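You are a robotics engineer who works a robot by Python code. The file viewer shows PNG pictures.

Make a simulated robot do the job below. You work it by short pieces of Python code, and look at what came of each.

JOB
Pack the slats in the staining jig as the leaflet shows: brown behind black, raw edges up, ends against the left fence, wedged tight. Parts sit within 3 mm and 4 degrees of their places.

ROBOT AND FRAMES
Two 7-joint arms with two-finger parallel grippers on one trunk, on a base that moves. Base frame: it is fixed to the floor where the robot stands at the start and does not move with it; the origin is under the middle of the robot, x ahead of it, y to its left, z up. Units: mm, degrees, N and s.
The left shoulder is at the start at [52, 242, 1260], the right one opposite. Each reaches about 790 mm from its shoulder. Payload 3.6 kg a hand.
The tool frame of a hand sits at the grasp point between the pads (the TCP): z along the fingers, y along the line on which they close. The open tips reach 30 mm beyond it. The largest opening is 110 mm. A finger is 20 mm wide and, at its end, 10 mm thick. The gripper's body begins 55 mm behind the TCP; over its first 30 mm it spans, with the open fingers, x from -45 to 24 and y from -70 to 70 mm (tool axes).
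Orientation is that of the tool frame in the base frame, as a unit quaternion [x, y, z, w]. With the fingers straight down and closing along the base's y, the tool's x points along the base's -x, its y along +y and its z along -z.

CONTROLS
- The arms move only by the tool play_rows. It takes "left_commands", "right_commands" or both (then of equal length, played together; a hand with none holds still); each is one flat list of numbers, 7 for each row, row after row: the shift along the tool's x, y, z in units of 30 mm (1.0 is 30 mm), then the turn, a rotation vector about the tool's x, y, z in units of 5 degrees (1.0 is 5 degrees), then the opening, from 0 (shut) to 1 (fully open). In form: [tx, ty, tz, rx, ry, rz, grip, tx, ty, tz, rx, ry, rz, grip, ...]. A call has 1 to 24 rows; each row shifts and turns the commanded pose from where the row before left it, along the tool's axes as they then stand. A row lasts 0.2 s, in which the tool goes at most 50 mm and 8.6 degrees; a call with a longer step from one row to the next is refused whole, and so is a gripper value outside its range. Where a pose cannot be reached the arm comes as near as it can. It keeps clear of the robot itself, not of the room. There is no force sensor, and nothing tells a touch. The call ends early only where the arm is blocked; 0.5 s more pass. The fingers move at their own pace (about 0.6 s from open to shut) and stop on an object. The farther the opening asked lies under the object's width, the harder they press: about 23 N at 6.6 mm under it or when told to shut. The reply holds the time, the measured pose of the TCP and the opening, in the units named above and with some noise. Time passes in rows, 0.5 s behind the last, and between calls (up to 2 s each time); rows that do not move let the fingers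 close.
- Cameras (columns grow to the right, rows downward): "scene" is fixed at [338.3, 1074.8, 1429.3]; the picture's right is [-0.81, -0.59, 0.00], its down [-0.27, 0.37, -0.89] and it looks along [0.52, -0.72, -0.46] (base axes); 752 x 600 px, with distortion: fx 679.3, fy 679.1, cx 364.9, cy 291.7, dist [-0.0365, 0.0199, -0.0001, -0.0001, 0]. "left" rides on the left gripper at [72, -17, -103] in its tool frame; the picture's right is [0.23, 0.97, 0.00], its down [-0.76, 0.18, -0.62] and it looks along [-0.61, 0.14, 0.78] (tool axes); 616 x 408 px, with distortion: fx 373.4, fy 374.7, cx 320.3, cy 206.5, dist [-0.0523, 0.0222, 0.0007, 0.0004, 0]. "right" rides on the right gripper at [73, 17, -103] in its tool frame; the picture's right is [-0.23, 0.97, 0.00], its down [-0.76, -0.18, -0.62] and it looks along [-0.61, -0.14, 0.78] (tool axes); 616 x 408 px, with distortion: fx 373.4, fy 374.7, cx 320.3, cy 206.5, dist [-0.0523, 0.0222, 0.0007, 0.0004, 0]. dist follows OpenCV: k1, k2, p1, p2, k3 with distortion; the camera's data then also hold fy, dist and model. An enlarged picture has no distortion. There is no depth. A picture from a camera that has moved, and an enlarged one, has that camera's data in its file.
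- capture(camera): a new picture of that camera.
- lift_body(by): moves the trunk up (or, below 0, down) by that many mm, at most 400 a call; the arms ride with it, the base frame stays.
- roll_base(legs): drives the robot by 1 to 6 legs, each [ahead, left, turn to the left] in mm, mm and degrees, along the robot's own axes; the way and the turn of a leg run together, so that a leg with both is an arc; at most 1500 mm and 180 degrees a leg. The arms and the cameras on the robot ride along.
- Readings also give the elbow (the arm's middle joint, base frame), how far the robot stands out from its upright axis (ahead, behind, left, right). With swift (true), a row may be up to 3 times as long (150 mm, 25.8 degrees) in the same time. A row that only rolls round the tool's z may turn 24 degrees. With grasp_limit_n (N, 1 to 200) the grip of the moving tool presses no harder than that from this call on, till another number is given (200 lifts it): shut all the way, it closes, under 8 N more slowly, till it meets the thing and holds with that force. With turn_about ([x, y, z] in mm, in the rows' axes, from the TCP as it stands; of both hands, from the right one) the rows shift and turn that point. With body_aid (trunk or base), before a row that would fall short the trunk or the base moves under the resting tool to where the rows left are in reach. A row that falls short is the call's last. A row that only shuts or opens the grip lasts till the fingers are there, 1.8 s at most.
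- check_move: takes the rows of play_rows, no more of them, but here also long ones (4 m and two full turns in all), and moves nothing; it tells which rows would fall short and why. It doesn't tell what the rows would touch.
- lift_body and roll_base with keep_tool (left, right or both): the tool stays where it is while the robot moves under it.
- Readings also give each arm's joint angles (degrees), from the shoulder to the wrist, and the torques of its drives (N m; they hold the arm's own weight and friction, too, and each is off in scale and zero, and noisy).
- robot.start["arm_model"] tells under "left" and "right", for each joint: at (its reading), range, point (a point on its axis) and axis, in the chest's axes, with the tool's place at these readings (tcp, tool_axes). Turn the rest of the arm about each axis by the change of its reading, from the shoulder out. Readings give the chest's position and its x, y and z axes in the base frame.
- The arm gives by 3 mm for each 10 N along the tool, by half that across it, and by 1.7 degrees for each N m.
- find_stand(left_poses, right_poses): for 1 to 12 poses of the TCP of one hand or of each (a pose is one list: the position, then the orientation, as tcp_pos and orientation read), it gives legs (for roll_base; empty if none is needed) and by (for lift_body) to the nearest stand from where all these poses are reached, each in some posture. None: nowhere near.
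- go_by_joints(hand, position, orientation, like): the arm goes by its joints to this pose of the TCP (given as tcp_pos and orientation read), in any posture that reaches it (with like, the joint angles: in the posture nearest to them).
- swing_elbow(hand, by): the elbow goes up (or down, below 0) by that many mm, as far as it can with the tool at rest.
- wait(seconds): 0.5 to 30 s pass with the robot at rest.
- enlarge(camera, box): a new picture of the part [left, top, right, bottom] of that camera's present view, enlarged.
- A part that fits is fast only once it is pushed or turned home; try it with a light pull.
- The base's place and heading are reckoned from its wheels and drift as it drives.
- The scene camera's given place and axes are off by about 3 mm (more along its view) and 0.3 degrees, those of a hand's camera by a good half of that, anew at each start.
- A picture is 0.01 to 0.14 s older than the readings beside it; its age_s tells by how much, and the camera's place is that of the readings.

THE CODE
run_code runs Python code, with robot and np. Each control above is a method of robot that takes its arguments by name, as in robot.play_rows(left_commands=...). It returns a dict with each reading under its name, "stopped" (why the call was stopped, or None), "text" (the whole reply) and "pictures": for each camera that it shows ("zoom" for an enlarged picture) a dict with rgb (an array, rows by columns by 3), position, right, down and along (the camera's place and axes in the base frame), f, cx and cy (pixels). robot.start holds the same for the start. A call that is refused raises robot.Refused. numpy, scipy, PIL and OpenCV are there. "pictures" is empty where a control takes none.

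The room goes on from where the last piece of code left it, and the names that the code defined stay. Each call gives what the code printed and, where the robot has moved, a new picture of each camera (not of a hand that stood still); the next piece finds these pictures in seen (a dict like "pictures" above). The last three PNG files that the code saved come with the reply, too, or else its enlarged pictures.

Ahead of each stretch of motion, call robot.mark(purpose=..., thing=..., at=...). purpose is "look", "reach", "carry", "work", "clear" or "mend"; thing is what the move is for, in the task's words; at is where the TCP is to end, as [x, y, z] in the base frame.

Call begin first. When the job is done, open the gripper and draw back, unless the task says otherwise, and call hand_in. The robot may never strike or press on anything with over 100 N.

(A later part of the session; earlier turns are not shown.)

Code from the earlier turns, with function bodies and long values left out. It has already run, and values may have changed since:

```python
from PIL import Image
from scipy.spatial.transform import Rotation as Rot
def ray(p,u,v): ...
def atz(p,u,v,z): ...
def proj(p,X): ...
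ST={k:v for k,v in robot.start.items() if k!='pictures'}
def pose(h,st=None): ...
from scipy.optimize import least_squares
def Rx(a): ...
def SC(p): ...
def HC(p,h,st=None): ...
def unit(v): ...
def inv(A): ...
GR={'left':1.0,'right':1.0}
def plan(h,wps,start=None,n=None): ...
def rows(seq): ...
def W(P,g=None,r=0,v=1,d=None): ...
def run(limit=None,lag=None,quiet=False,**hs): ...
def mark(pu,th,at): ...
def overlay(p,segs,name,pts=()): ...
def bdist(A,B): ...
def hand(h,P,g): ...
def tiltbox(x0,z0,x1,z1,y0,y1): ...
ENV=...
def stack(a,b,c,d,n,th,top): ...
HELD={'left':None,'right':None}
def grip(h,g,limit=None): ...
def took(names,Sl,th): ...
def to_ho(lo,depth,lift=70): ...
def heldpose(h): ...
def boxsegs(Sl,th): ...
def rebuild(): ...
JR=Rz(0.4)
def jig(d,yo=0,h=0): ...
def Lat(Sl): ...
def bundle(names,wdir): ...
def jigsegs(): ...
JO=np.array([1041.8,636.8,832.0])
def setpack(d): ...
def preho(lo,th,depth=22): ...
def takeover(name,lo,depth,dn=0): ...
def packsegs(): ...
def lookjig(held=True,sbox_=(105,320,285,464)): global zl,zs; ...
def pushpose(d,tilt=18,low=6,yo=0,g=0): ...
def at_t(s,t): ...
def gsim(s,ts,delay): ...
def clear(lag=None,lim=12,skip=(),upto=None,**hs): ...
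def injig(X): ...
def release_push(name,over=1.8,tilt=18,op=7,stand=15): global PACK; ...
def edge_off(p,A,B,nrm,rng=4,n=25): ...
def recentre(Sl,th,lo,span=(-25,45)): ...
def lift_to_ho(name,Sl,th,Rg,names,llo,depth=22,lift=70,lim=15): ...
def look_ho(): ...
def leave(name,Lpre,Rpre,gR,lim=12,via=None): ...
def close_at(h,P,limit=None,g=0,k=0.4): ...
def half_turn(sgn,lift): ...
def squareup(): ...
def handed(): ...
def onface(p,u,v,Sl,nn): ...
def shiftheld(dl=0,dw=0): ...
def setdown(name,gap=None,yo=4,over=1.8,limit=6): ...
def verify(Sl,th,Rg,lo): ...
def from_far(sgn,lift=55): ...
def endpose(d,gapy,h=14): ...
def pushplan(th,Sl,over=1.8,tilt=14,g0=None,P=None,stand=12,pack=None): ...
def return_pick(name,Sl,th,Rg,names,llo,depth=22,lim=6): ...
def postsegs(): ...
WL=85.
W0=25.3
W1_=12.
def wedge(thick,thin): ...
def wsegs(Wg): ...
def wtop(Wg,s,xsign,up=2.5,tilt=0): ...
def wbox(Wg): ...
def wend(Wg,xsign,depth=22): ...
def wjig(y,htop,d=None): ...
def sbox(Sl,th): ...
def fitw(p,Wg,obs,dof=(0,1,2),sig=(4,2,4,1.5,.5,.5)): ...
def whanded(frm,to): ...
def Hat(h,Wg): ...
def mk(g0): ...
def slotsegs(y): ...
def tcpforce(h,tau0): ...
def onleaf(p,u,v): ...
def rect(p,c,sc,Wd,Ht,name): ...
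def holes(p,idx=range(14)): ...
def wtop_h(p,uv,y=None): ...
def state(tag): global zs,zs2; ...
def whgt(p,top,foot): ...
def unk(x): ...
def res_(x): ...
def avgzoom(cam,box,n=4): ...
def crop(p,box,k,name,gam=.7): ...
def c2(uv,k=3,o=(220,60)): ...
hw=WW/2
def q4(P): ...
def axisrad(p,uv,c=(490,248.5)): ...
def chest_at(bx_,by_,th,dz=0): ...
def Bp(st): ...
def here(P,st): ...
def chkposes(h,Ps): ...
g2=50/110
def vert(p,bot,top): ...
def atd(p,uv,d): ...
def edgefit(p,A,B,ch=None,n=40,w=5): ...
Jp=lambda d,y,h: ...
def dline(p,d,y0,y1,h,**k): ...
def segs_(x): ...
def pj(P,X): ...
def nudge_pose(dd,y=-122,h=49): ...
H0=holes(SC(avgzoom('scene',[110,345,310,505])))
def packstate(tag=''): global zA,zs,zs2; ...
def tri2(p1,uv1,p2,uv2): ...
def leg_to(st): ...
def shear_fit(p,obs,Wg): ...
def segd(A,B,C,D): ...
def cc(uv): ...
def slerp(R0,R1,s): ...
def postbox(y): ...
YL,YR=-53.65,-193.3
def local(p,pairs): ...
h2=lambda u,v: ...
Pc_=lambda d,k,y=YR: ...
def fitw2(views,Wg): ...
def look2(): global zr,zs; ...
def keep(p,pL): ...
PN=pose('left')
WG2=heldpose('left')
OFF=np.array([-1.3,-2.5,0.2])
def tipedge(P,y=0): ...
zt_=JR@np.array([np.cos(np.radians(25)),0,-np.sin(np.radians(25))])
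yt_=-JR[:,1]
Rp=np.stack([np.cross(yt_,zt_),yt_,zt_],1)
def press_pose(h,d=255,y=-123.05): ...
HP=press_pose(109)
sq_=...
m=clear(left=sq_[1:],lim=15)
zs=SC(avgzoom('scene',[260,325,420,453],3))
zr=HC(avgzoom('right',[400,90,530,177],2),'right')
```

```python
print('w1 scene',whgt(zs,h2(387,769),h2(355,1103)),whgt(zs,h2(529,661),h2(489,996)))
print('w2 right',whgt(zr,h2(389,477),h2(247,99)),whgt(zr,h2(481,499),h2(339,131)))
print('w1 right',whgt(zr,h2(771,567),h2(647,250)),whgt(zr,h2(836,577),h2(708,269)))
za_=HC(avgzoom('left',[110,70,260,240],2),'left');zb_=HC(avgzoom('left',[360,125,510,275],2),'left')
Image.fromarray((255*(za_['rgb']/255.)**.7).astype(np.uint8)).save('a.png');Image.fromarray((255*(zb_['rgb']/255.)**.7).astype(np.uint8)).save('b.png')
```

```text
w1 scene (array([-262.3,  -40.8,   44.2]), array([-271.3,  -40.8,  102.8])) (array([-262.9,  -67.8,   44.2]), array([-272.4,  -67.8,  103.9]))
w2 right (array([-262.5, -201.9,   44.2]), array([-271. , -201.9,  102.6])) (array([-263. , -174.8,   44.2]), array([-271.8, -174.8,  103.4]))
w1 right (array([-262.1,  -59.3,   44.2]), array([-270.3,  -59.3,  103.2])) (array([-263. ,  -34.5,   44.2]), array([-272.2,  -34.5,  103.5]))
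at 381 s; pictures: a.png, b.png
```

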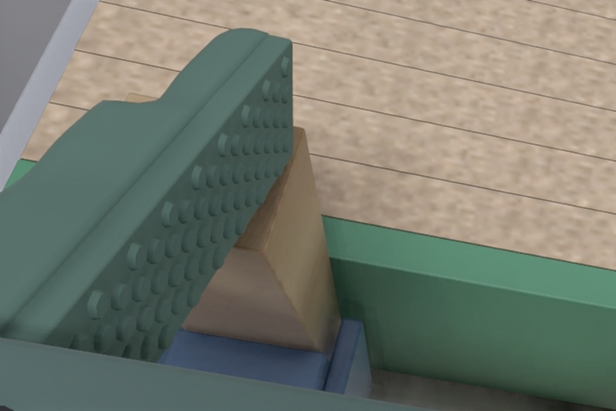

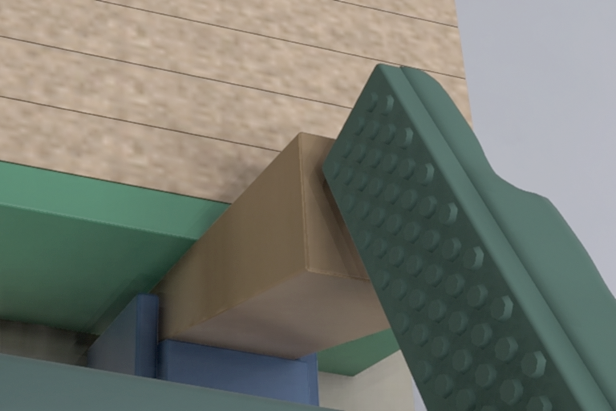

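```python
for nm,p_,uv,h in (('w1 flat',za_,(301,128),103.4),('w1 slope',za_,(262,250),103.4),('finger L',za_,(292,158),108),('w2 flat',zb_,(301,132),103.2),('w2 slope',zb_,(307,270),103.2),('finger R',zb_,(323,168),108)):
    print(nm,injig(atz(p_,*uv,JO[2]+h)).round(1))
Pn=pose('left');print([injig(Pn[0]+Pn[1]@np.array([-10,k*54.65,30.])).round(1) for k in(1,-1)])
```

```text
w1 flat [-245.8  -64.   103.4]
w1 slope [-270.8  -64.3  103.4]
finger L [-255.4  -65.6  108. ]
w2 flat [-245.8 -176.8  103.2]
w2 slope [-271.5 -176.5  103.2]
finger R [-255.3 -177.7  108. ]
[array([-254.4, -176.7,  107.4]), array([-254.1,  -67.4,  108.2])]
at 381 s; pictures: none, as the robot has not moved
```

```python
PN=pose('left');tauP=np.array(ST['left_joint torques'])
Q1=press_pose(99.5,y=-123.2);Qa=press_pose(105.5,y=-123.2)
mark('work','wedges',Q1[0]);run(left=plan('left',[W(Qa,g=1,r=1,v=.08),W(Q1,g=1,v=.05)]))
def wpics():
    global zs,zr,zsw
    Pn=pose('left');print('tips',[injig(Pn[0]+Pn[1]@np.array([-10,k*54.65,30.])+OFF).round(1) for k in(1,-1)],'F',tcpforce('left',tauP).round(1))
    H=holes(SC(avgzoom('scene',[110,345,310,505],3)))
    with np.printoptions(precision=2): print('holes moved',H[0]-H0[0],'side',(H[1]-H0[1]).mean().round(2))
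    zs=SC(avgzoom('scene',[255,375,365,480],3));crop(zs,(220,40,540,460),2,'b.png')
    zr=HC(avgzoom('right',[400,90,530,177],3),'right');Image.fromarray((255*(zr['rgb']/255.)**.7).astype(np.uint8)).resize((1232,822),Image.BICUBIC).save('a.png')
wpics()
```

```text
left 4 rows [766.5 515.5 954.8] err [0.5 1.3 1.8] ang 0.14 gap 109.8 q [64, 71, -101, 120, -6, -60, -56] elb [444, 708, 1189]
tips [array([-254.5, -176.5,  101.2]), array([-254.4,  -67.2,  101.4])] F [ 1.   0.  -7.1]
holes moved [1.25 1.33 1.36 1.37 1.36 1.41 1.41 1.42 1.43 1.43 1.41 1.38 1.37 1.34] side -0.02
at 382 s; pictures: scene, left, b.png, a.png
```

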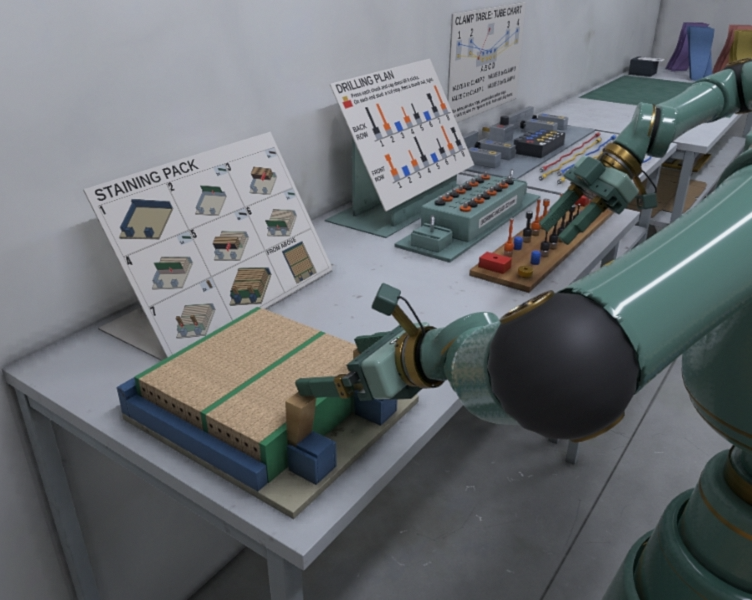

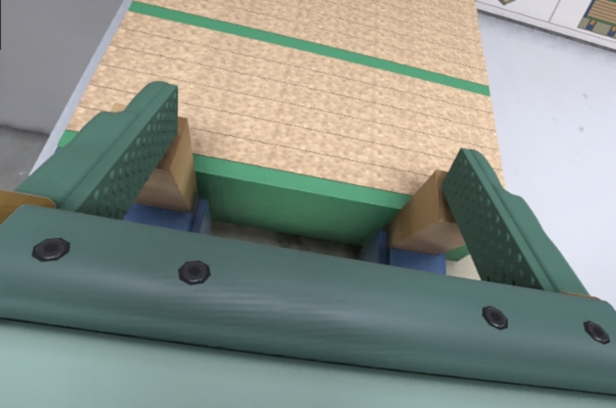

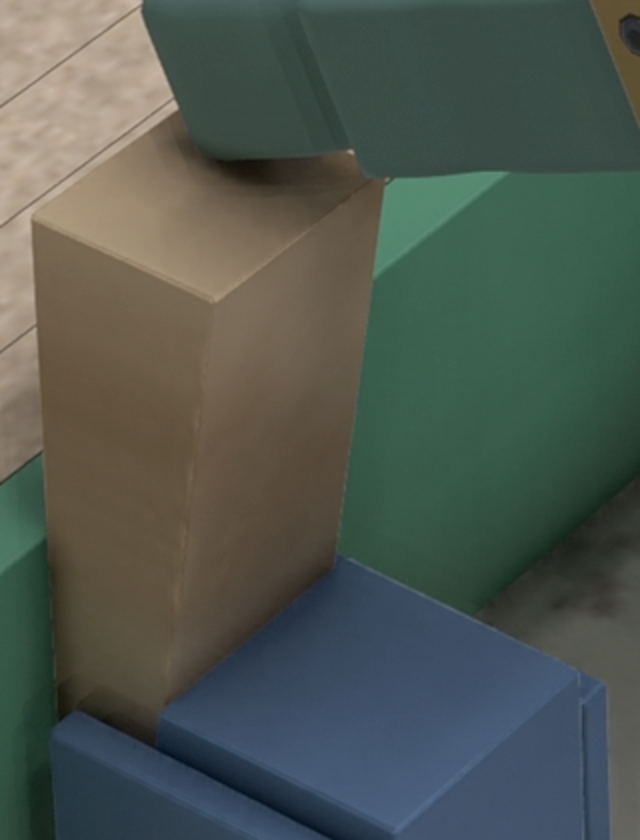

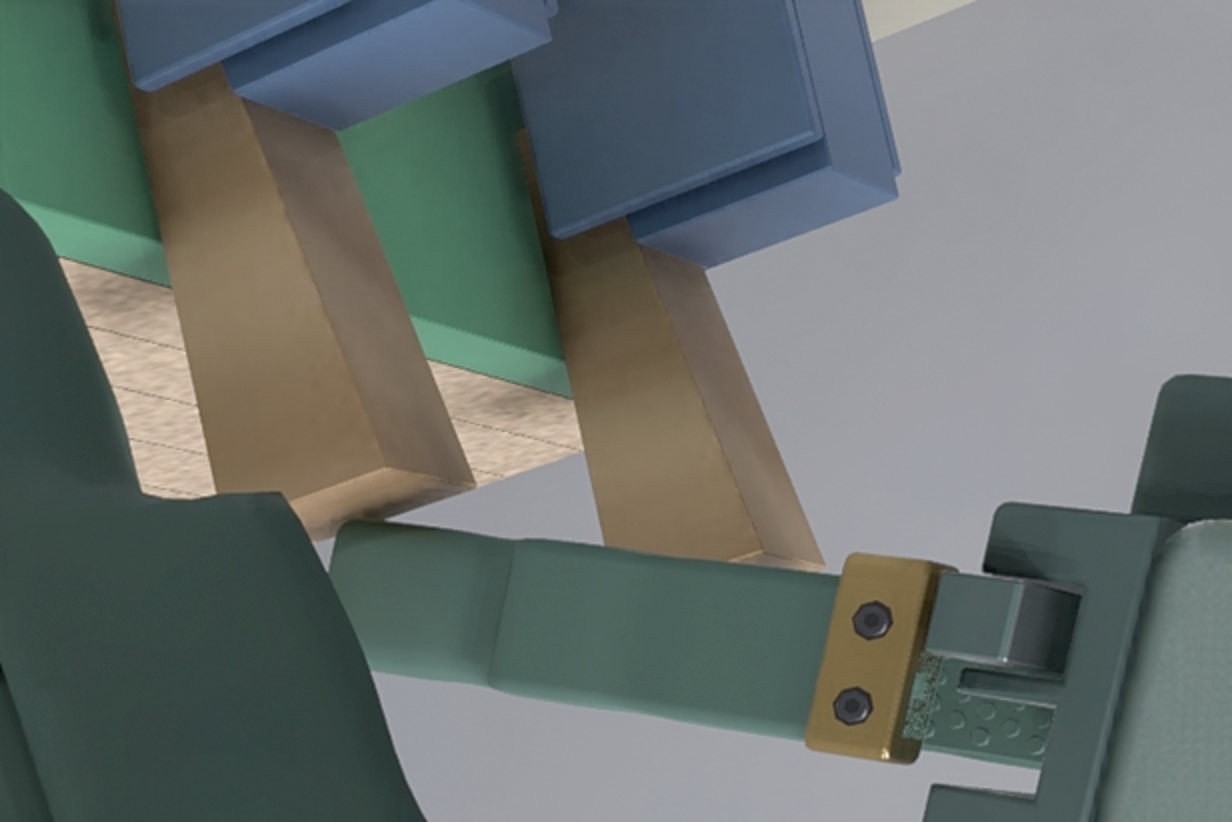

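```python
def wfit(views,y0,h0,name=None):
    "views: (picture, [(corner A, corner B, s0, s1)]) ; wedge on the board and post, free in y, h, roll, d"
    def Pw(x): 
        o,R=wjig(x[0],x[1],x[3]);R2=JR@Rx(x[2])@JR.T@R;c=np.array([0,-40,0.]);return (o+R@c-R2@c,R2)
    x=np.array([y0,h0,0,246.8]);
    for wd in(5,3,2):
        M=[]
        for p,es in views:
            for A,B,s0,s1 in es:
                P=Pw(x);a,b=P[0]+P[1]@np.array(A),P[0]+P[1]@np.array(B);M.append((p,A,B,edgefit(p,a+(b-a)*s0,a+(b-a)*s1,n=10,w=wd,ch=[.6,.3,-.1])))
        def f(x):
            P=Pw(x);o=[]
            for p,A,B,E in M:
                a,b=proj(p,P[0]+P[1]@np.array(A))[0],proj(p,P[0]+P[1]@np.array(B))[0];t=unit(b-a);o+=list((E-a)@[-t[1],t[0]])
            return np.r_[o,(x[3]-(263.2-W0+(x[1]-44.2)*.1565))*15]
        s=least_squares(f,x,loss='soft_l1',f_scale=.5);x=s.x
    print(name,'y %.2f top %.2f roll %.2f d %.2f'%tuple(x),'rms %.2f'%np.sqrt(np.mean(s.fun**2)));return Pw(x)
Lf,Ls,Rf,Rs=(-hw,0,0),(-hw,0,W0),(hw,0,0),(hw,0,W0);Lf1,Ls1,Rf1,Rs1=(-hw,-WL,0),(-hw,-WL,W1_),(hw,-WL,0),(hw,-WL,W1_)
eS=[(Lf,Lf1,.05,.5),(Rs,Rs1,.08,.55),(Ls,Ls1,.05,.3),(Lf,Ls,.15,.85),(Ls,Rs,.1,.8),(Lf,Rf,.1,.5)]
Wx=wfit([(zs,eS)],-53.8,101.2,'w1 scene');overlay(zs,wsegs(Wx),'a.png');Image.open('a.png').crop((220,40,540,460)).resize((960,1260),Image.BICUBIC).save('a.png')
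zs_=SC(avgzoom('scene',[260,325,420,453],3));wfit([(zs_,eS)],-53.8,101.2,'w1 scene wide')
za_=HC(avgzoom('left',[110,70,260,240],2),'left');zb_=HC(avgzoom('left',[360,125,510,275],2),'left')
Image.fromarray((255*(za_['rgb']/255.)**.7).astype(np.uint8)).save('c.png');Image.fromarray((255*(zb_['rgb']/255.)**.7).astype(np.uint8)).save('b.png')
```

```text
w1 scene y -53.55 top 101.89 roll 0.63 d 246.93 rms 0.73
w1 scene wide y -53.51 top 101.94 roll 0.69 d 246.94 rms 0.91
at 382 s; pictures: a.png, c.png, b.png
```

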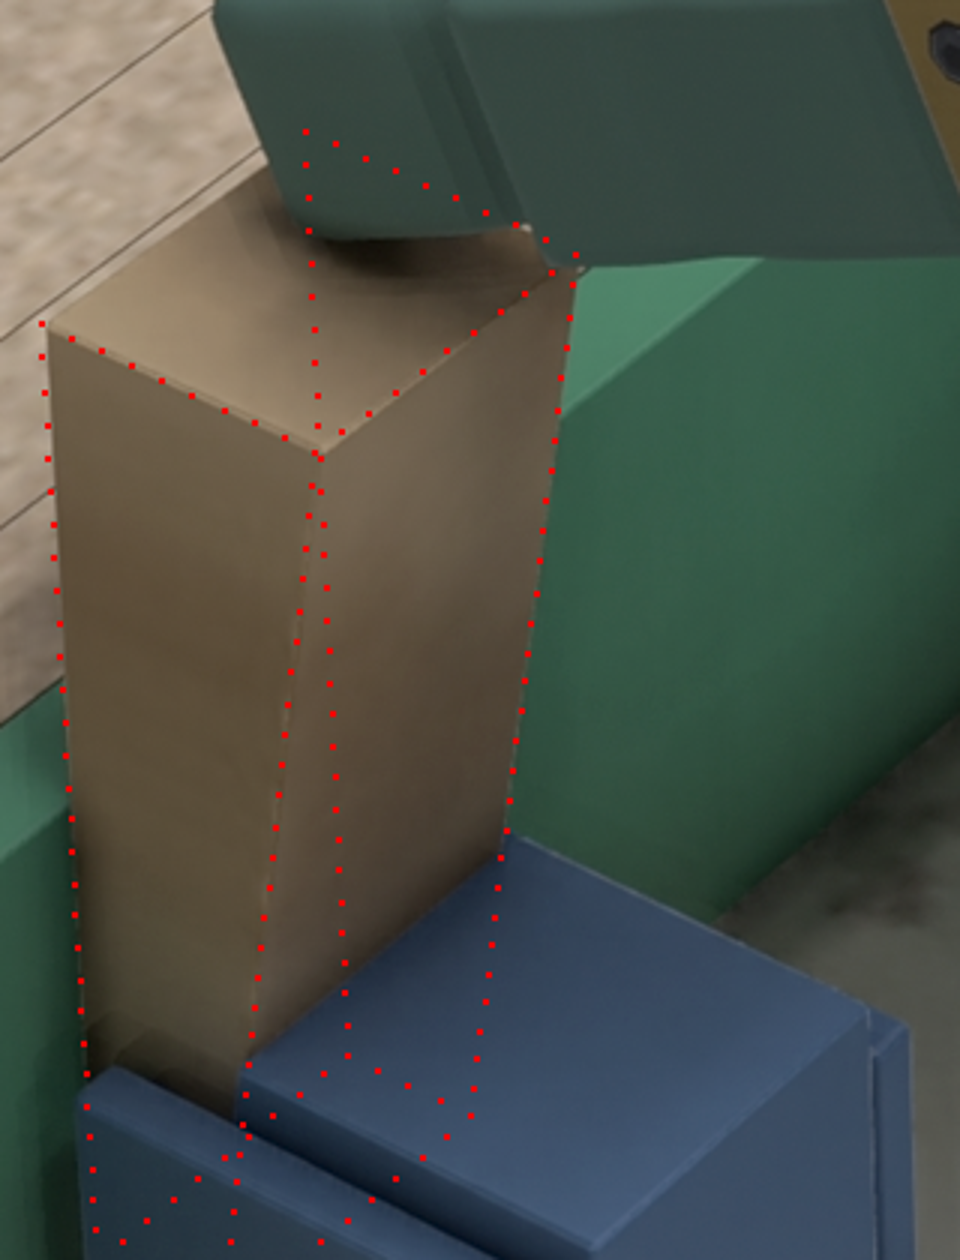

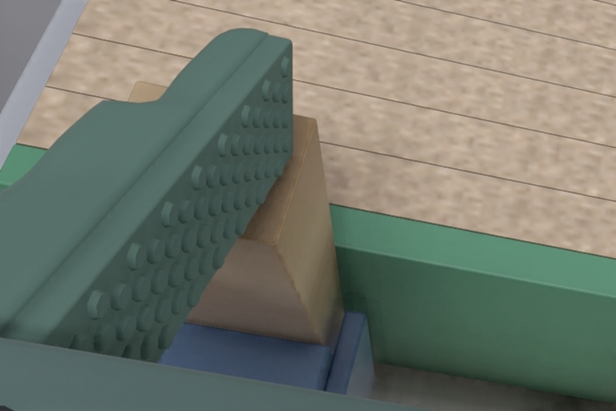

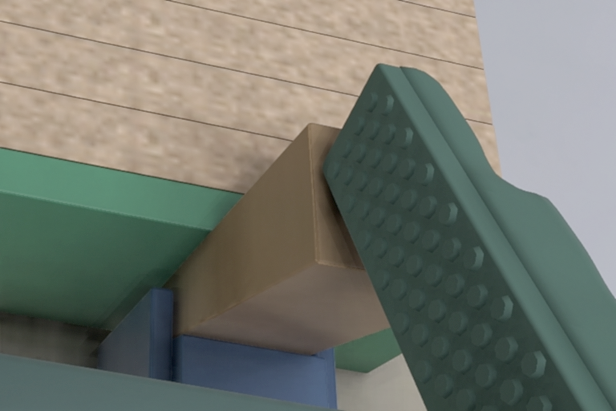

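```python
PN=pose('left');Q2=(PN[0]+[0.3,-0.3,-4.0],PN[1])
mark('work','wedges',Q2[0]);run(left=plan('left',[W(Q2,g=1,v=.04)]))
wpics();Wx=wfit([(zs,eS)],-53.6,97.8,'w1 scene')
```

```text
left 3 rows [766.9 514.9 951.1] err [ 0.1 -0.3  0.3] ang 0.19 gap 109.8 q [64, 70, -101, 119, -6, -61, -55] elb [445, 709, 1184]
tips [array([-254.1, -177.2,   97.7]), array([-254. ,  -67.9,   97.5])] F [ 0.5  0.1 -7.3]
holes moved [0.73 0.77 0.8  0.82 0.82 0.87 0.85 0.87 0.87 0.87 0.87 0.82 0.82 0.8 ] side -0.02
w1 scene y -53.51 top 98.17 roll 0.89 d 246.35 rms 0.82
at 383 s; pictures: scene, left, b.png, a.png
```

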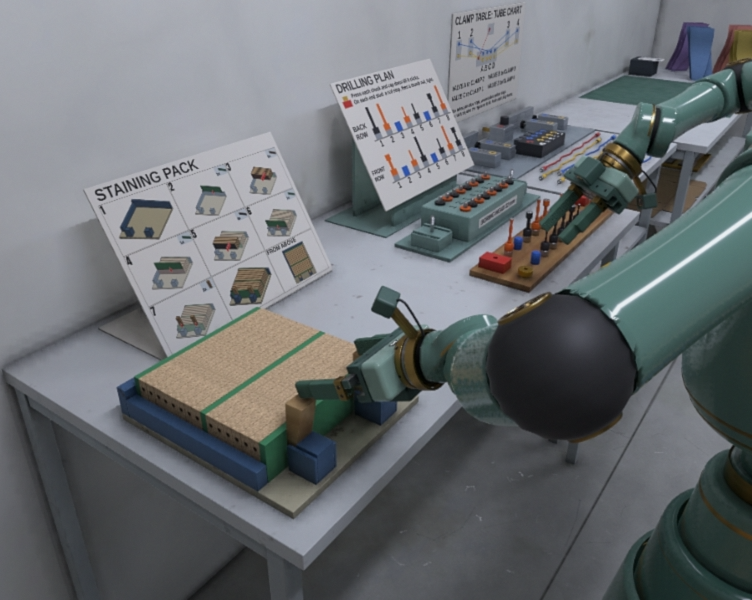

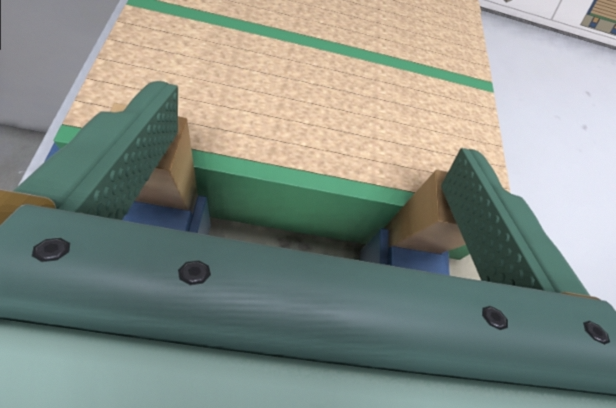

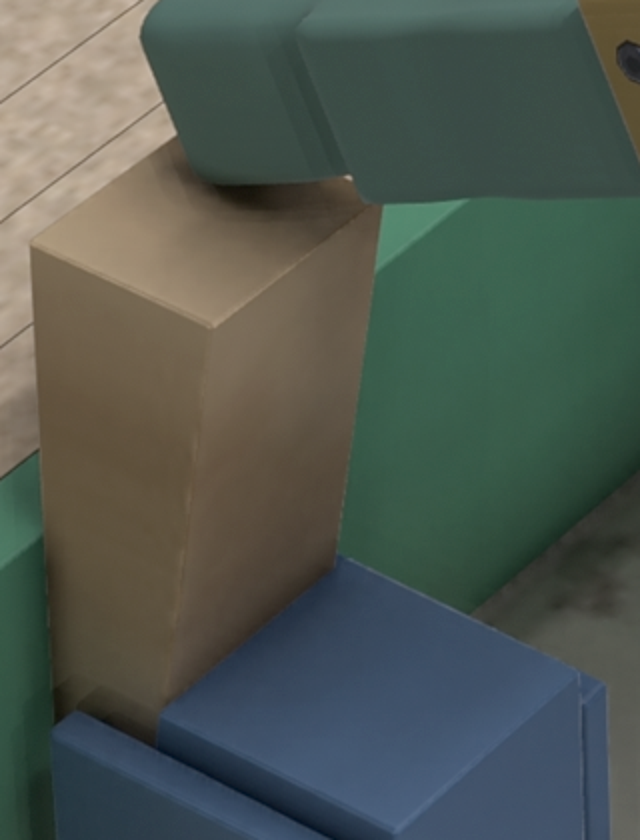

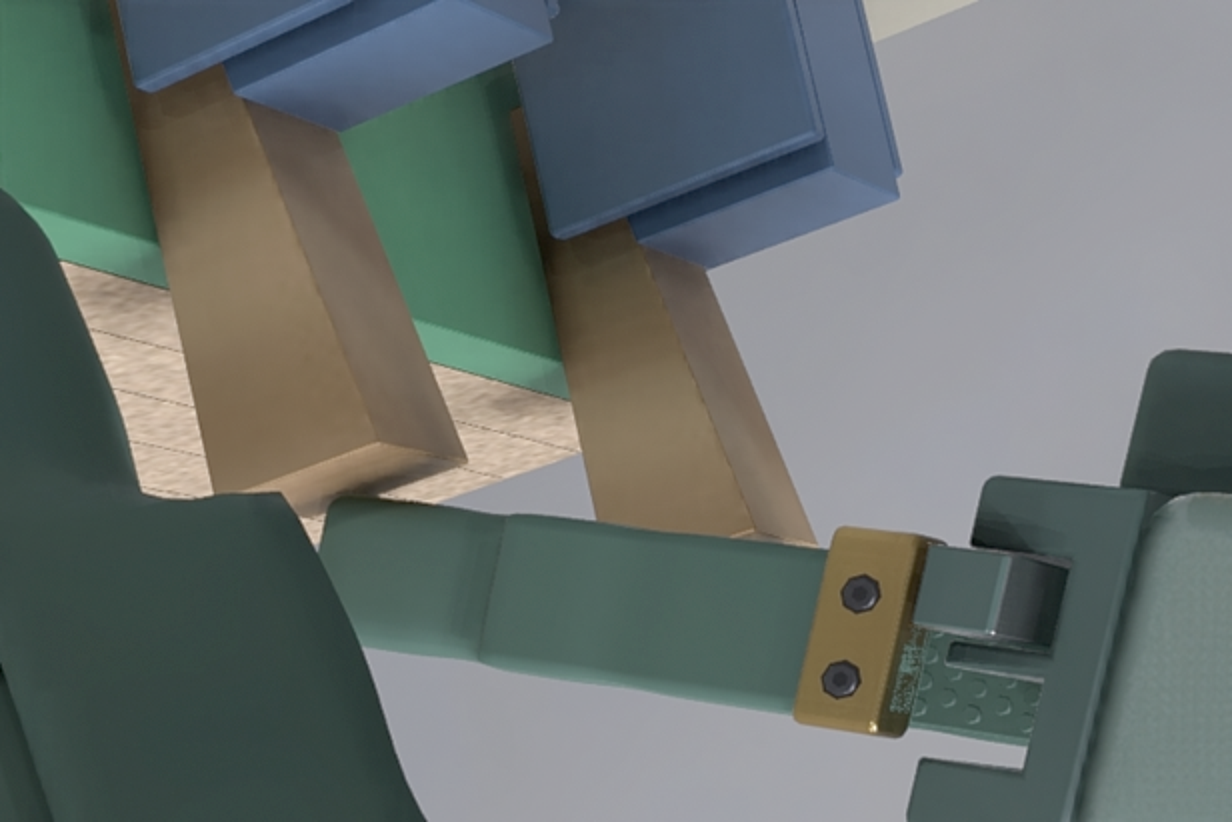

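```python
print('w2',whgt(zr,h2(379,442),h2(246,98)),whgt(zr,h2(467,461),h2(338,130)))
print('w1',whgt(zr,h2(753,531),h2(644,248)))
print('w1 scene',whgt(zs,c2((211,328),2,(220,40)),c2((172,704),2,(220,40))),whgt(zs,c2((382,203),2,(220,40)),c2((335,563),2,(220,40))))
zrL=local(zr,[(Jp(263.2,YR-16,44.2),h2(238,95)),(Jp(263.2,YR+16,44.2),h2(339,132)),(Jp(296,YR+16,44.2),h2(551,41)),(Jp(263.2,YL-16,44.2),h2(638,246)),(Jp(263.2,YL+16,44.2),h2(707,269)),(Jp(296,YL+16,44.2),h2(897,197)),(Jp(296,YL-16,44.2),h2(830,166))])
eR=[(Rf,Rf1,.15,.55),(Ls,Ls1,.05,.55),(Rs,Rs1,.05,.55),(Rf,Rs,.5,.9),(Rs,Ls,.1,.9)]
Wy=wfit([(zrL,eR)],-192.5,97.5,'w2 right cam');overlay(zrL,wsegs(Wy),'a.png');Image.open('a.png').crop((40,0,340,300)).resize((1050,1050),Image.BICUBIC).save('a.png')
```

```text
w2 (array([-262.5, -201.5,   44.2]), array([-270.9, -201.5,   97.8])) (array([-263. , -174.4,   44.2]), array([-271.2, -174.4,   97.7]))
w1 (array([-262.2,  -59.7,   44.2]), array([-269.3,  -59.7,   96.9]))
w1 scene (array([-263.5,  -39.6,   44.2]), array([-272.1,  -39.6,   98.8])) (array([-262.8,  -68. ,   44.2]), array([-271.9,  -68. ,   97.4]))
shift [4.4 3.1] spread [1.7 1.1]
w2 right cam y -191.41 top 97.40 roll 0.07 d 246.22 rms 0.77
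at 383 s; pictures: a.png
```

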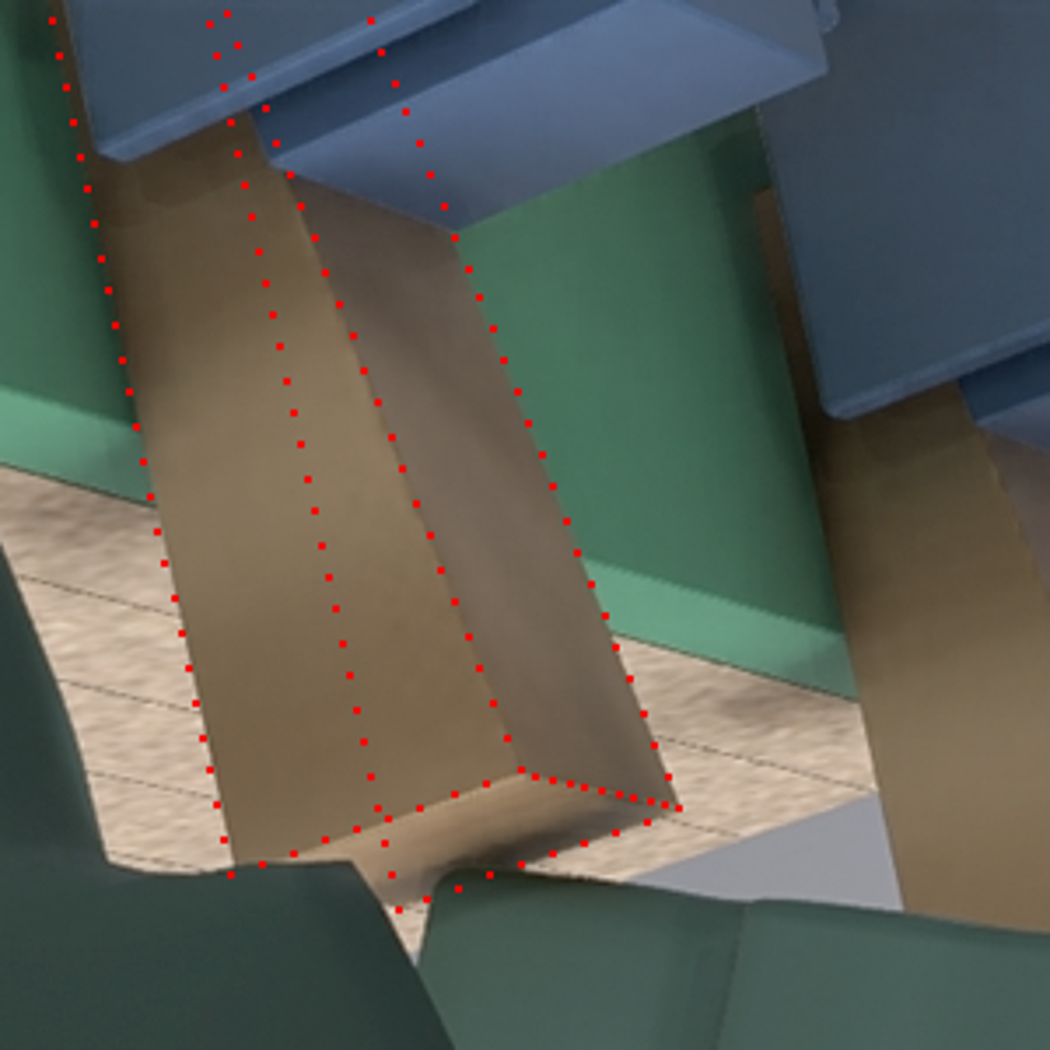

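```python
PN=pose('left');Q3=(PN[0]+[0.1,0,-1.1],Rx(-0.15)@PN[1])
mark('work','wedges',Q3[0]);run(left=plan('left',[W(Q3,g=1,v=.015)],n=2))
wpics();Wx=wfit([(zs,eS)],-53.6,97.2,'w1 scene')
```

```text
left 2 rows [766.6 516.2 950. ] err [-0.4  1.3  0. ] ang 0.15 gap 109.6 q [63, 70, -101, 119, -6, -60, -55] elb [445, 709, 1184]
tips [array([-254.4, -175.9,   96.6]), array([-254.3,  -66.6,   96.4])] F [-1.8  0.3 -3.7]
holes moved [0.37 0.41 0.44 0.46 0.47 0.51 0.5  0.51 0.5  0.51 0.5  0.47 0.46 0.46] side -0.02
w1 scene y -53.40 top 96.06 roll 0.70 d 246.02 rms 0.72
at 384 s; pictures: scene, b.png, a.png
```

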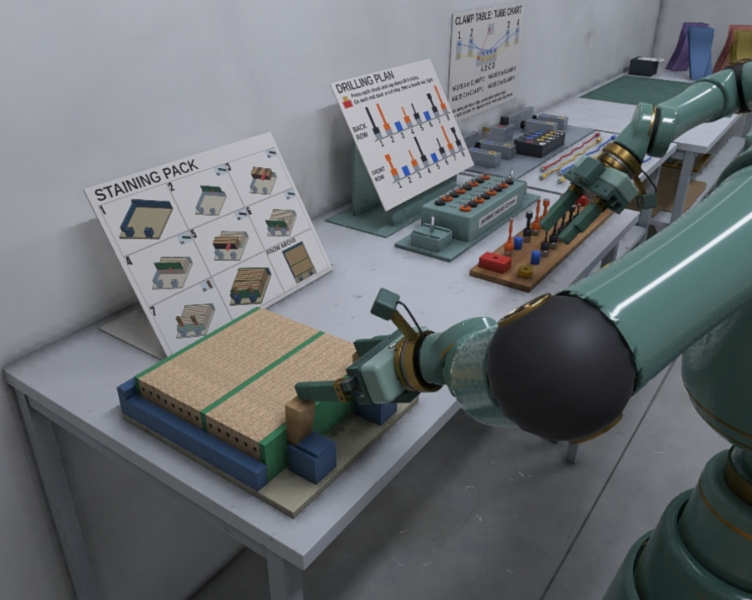

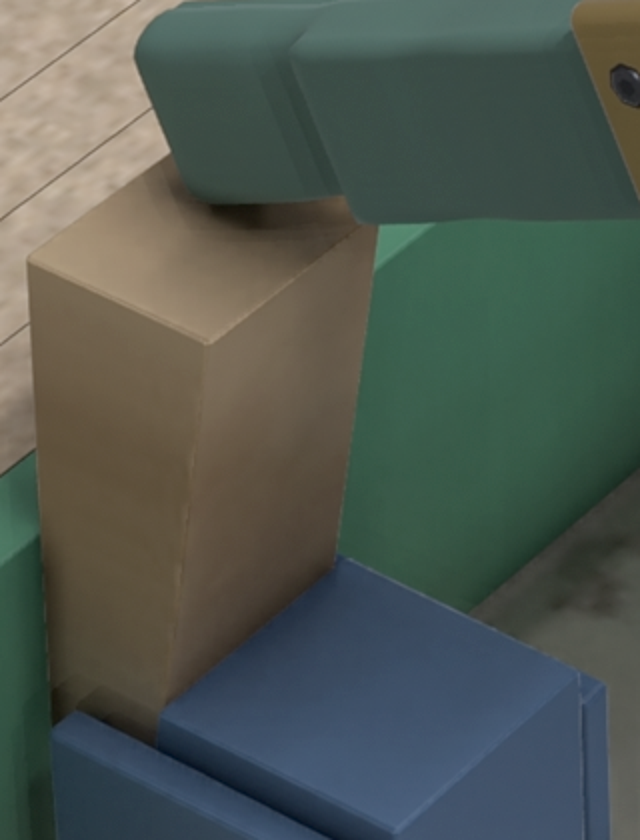

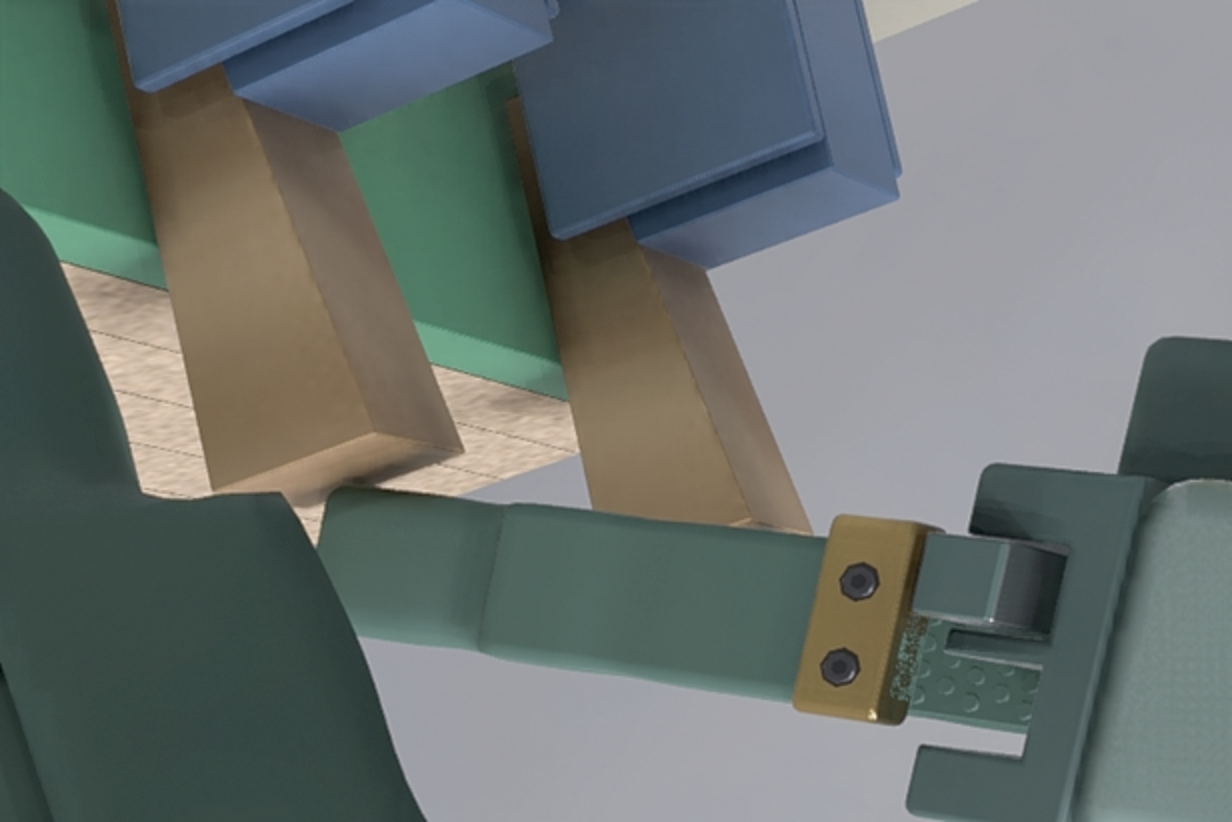

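```python
za_=HC(avgzoom('left',[115,160,225,240],4),'left');zb_=HC(avgzoom('left',[365,205,475,285],4),'left')
for n,p_ in(('a.png',za_),('b.png',zb_)): Image.fromarray((255*(p_['rgb']/255.)**.55).astype(np.uint8)).resize((1232,822),Image.BICUBIC).save(n)
```

```text
at 384 s; pictures: a.png, b.png
```

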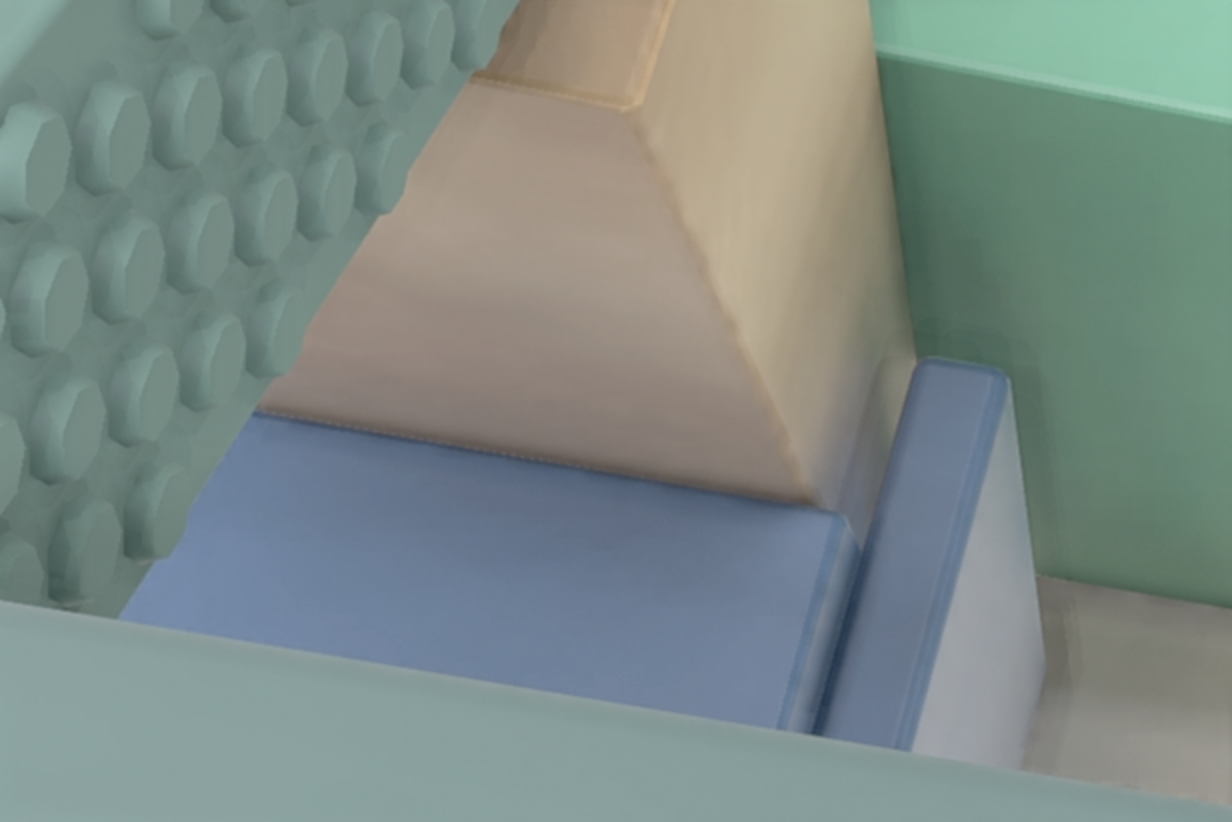

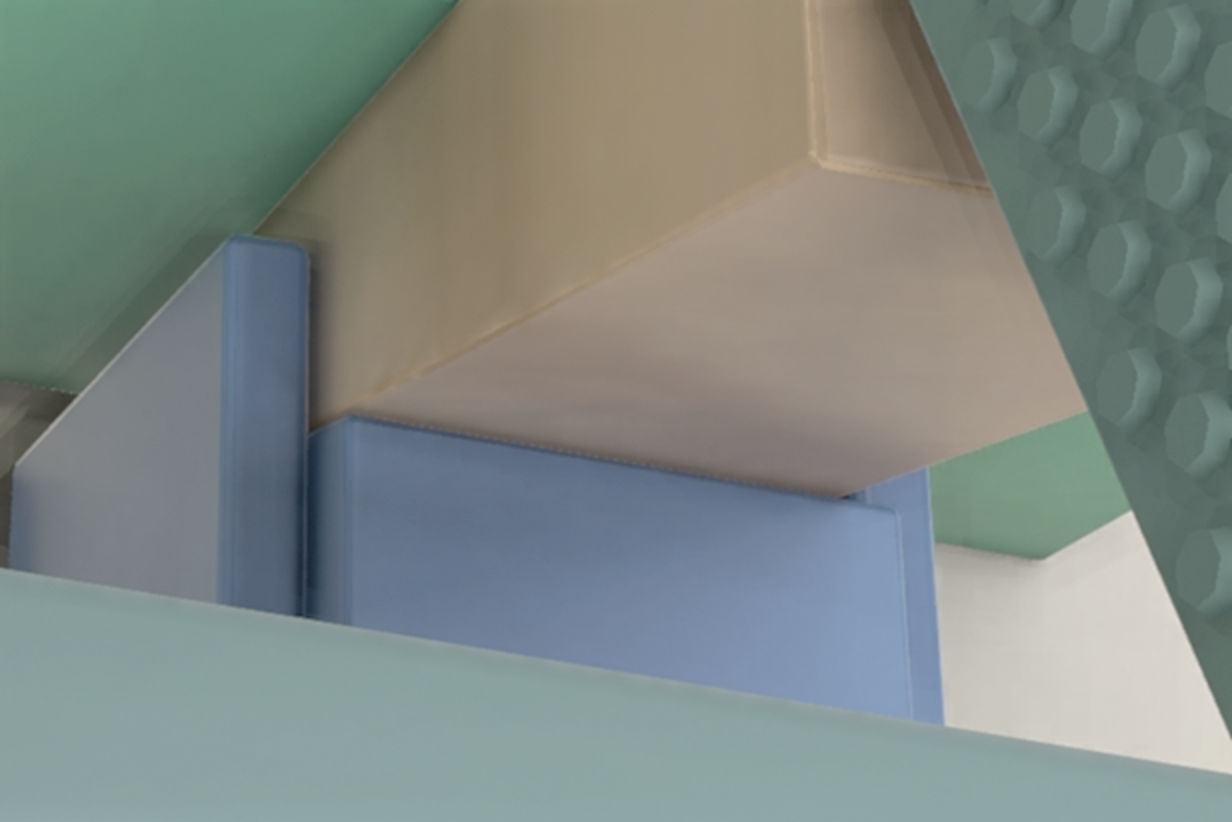

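```python
ENV['wedge1']=wbox((Jp(246,-53.5,96.1),wjig(0,0)[1]));ENV['wedge2']=wbox((Jp(246,-191.5,96.2),wjig(0,0)[1]));ENV['pack']=(ENV['pack'][0]+[1.5,0,0],)+ENV['pack'][1:]
PN=pose('left');GC=press_pose(55,d=256,y=YR);g3=48/110
sq_=plan('left',[W(PN,d=[0,0,16],g=1,r=6,v=.4),W(press_pose(113,y=-175),g=1,r=8,v=.7),W(press_pose(104,y=YR),g=.9,r=8,v=.6),W(press_pose(75,d=256,y=YR),g=.6,r=5,v=.6),W(GC,g=g3,v=.35)])
print([tipedge(s[:2]).round().tolist()+[round(s[2]*110)] for s in sq_])
clear(left=sq_,lim=15);print(robot.check_move(left_commands=rows(sq_))['text'])
for k in range(2,len(sq_)+1,1):
    pass
```

```text
[[-254.0, -121.0, 97.0, 110], [-254.0, -123.0, 111.0, 110], [-255.0, -152.0, 113.0, 110], [-255.0, -181.0, 110.0, 106], [-255.0, -193.0, 90.0, 83], [-256.0, -193.0, 68.0, 60], [-256.0, -193.0, 55.0, 48]]
rows 6 near: {'l.tip-1/wedge1': (0.1, 0.0), 'l.tip+1/wedge2': (0.2, 0.0), 'l.tip+1/pack': (5.2, 8.0), 'l.tip-1/pack': (5.2, 8.0), 'l.fing+1/wedge2': (9.0, 6.5), 'l.tip-1/wedge2': (10.4, 6.5), 'l.fing-1/wedge2': (10.4, 6.5), 'l.tip+1/postR': (11.0, 8.0), 'l.tip-1/postR': (12.1, 8.0)}
every row is in reach
at 384 s; pictures: scene
```

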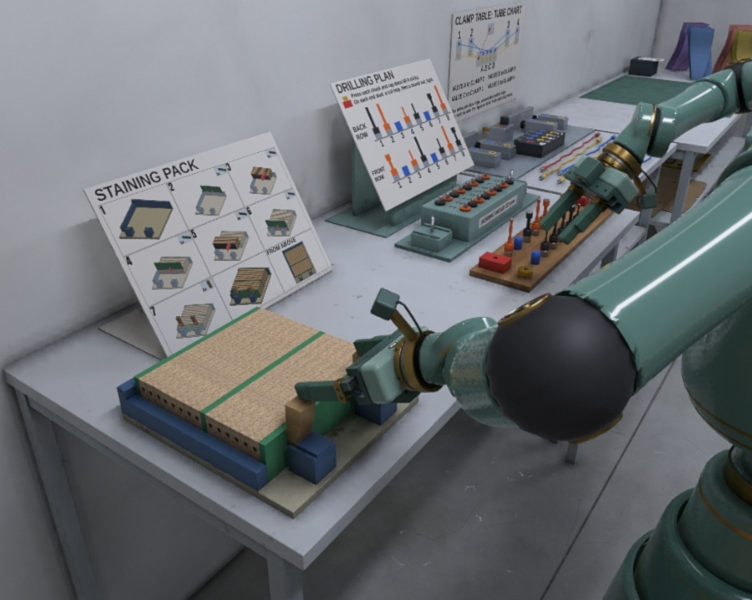

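```python
Pu=(PN[0]+[0,0,6],PN[1])
sq_=[PN+(1.,)]+plan('left',[W(PN,d=[0,0,17],g=1,r=6,v=.5),W(press_pose(113,y=-175),g=1,r=8,v=.7),W(press_pose(104,y=YR),g=.9,r=8,v=.6),W(press_pose(75,d=256,y=YR),g=.6,r=5,v=.6),W(press_pose(56,d=256.5,y=YR),g=g3,v=.35)],start=Pu+(1.,))
mark('mend','wedge',GC[0]);run(left=sq_)
print(tipedge(pose('left')).round(1),Rot.from_matrix(pose('left')[1]@Rp.T).as_rotvec(degrees=True).round(2))
H=holes(SC(avgzoom('scene',[110,345,310,505],3)));print((H[0]-H0[0]).round(2))
zs=SC(avgzoom('scene',[255,375,365,480],3));wfit([(zs,eS)],-53.6,96.2,'w1')
zl=HC(avgzoom('left',[215,40,425,180],3),'left');Image.fromarray((255*(zl['rgb']/255.)**.7).astype(np.uint8)).resize((1232,822),Image.BICUBIC).save('a.png')
```

```text
left 7 rows [765.8 442.3 906.9] err [ 0.8 -1.8 -2.6] ang 0.36 gap 47.6 q [58, 56, -101, 115, -4, -74, -51] elb [486, 669, 1135]
[-255.8 -195.1   53.2] [-0.1  0.3  0.1]
[0.3 0.4 0.4 0.4 0.4 0.5 0.5 0.5 0.5 0.5 0.5 0.5 0.5 0.5]
w1 y -53.38 top 95.69 roll 1.11 d 245.96 rms 0.73
at 386 s; pictures: scene, left, a.png
```

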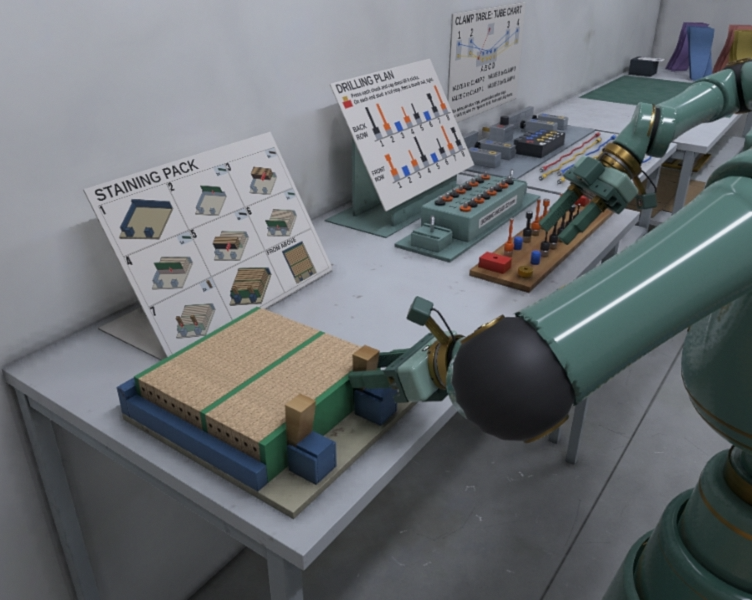

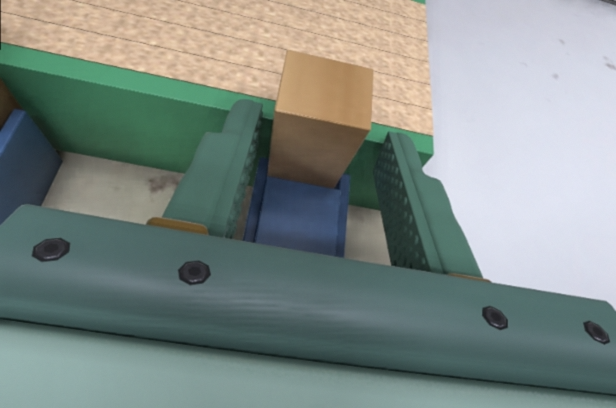

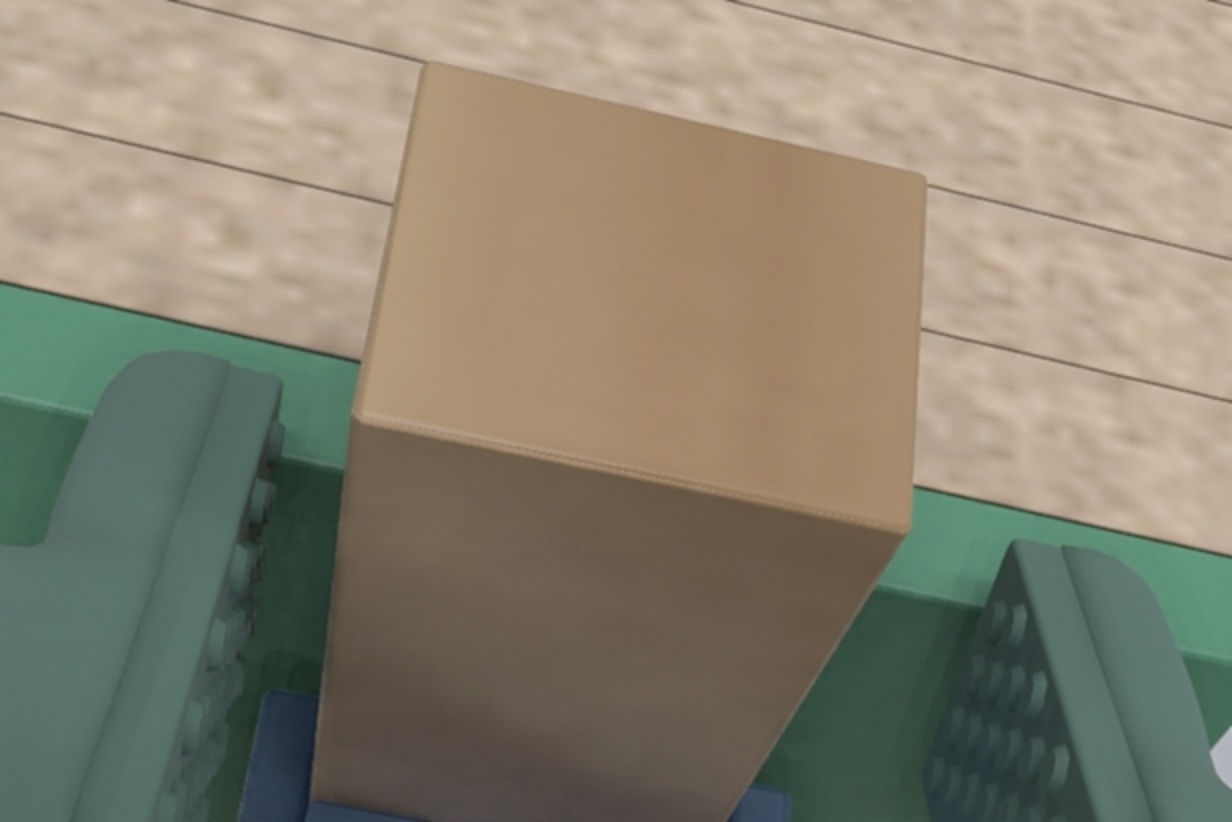

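```python
Pn=pose('left')
def intool(p,uv,zt=None,h=None):
    o,d=ray(p,*uv)
    if zt is not None:
        o_,d_=Pn[1].T@(o-Pn[0]),Pn[1].T@d;return (o_+d_*(zt-o_[2])/d_[2]).round(2)
    return (Pn[1].T@(atz(p,*uv,JO[2]+h)-Pn[0])).round(2)
print('fingers',intool(zl,h2(282,378),zt=30),intool(zl,h2(1015,540),zt=30))
print('wedge top',[intool(zl,h2(*uv),h=96) for uv in((426,62),(928,177),(357,417),(909,533))])
zl2=HC(avgzoom('left',[235,140,375,233],3),'left');Image.fromarray((255*(zl2['rgb']/255.)**.55).astype(np.uint8)).resize((1232,822),Image.BICUBIC).save('a.png')
zA=SC(avgzoom('scene',[310,320,440,424],3));Image.fromarray((255*(zA['rgb']/255.)**.7).astype(np.uint8)).crop((200,100,560,500)).resize((1080,1200),Image.BICUBIC).save('b.png')
crop(zs,(220,40,540,460),3,'c.png')
```

```text
fingers [  8.8 -25.5  30. ] [ 8.7 24.7 30. ]
wedge top [array([ 33. , -19.6,  20.4]), array([33.2,  9.3, 20.9]), array([ 22.2, -19.6,  -2.5]), array([22.3,  9.1, -2.2])]
at 386 s; pictures: a.png, b.png, c.png
```

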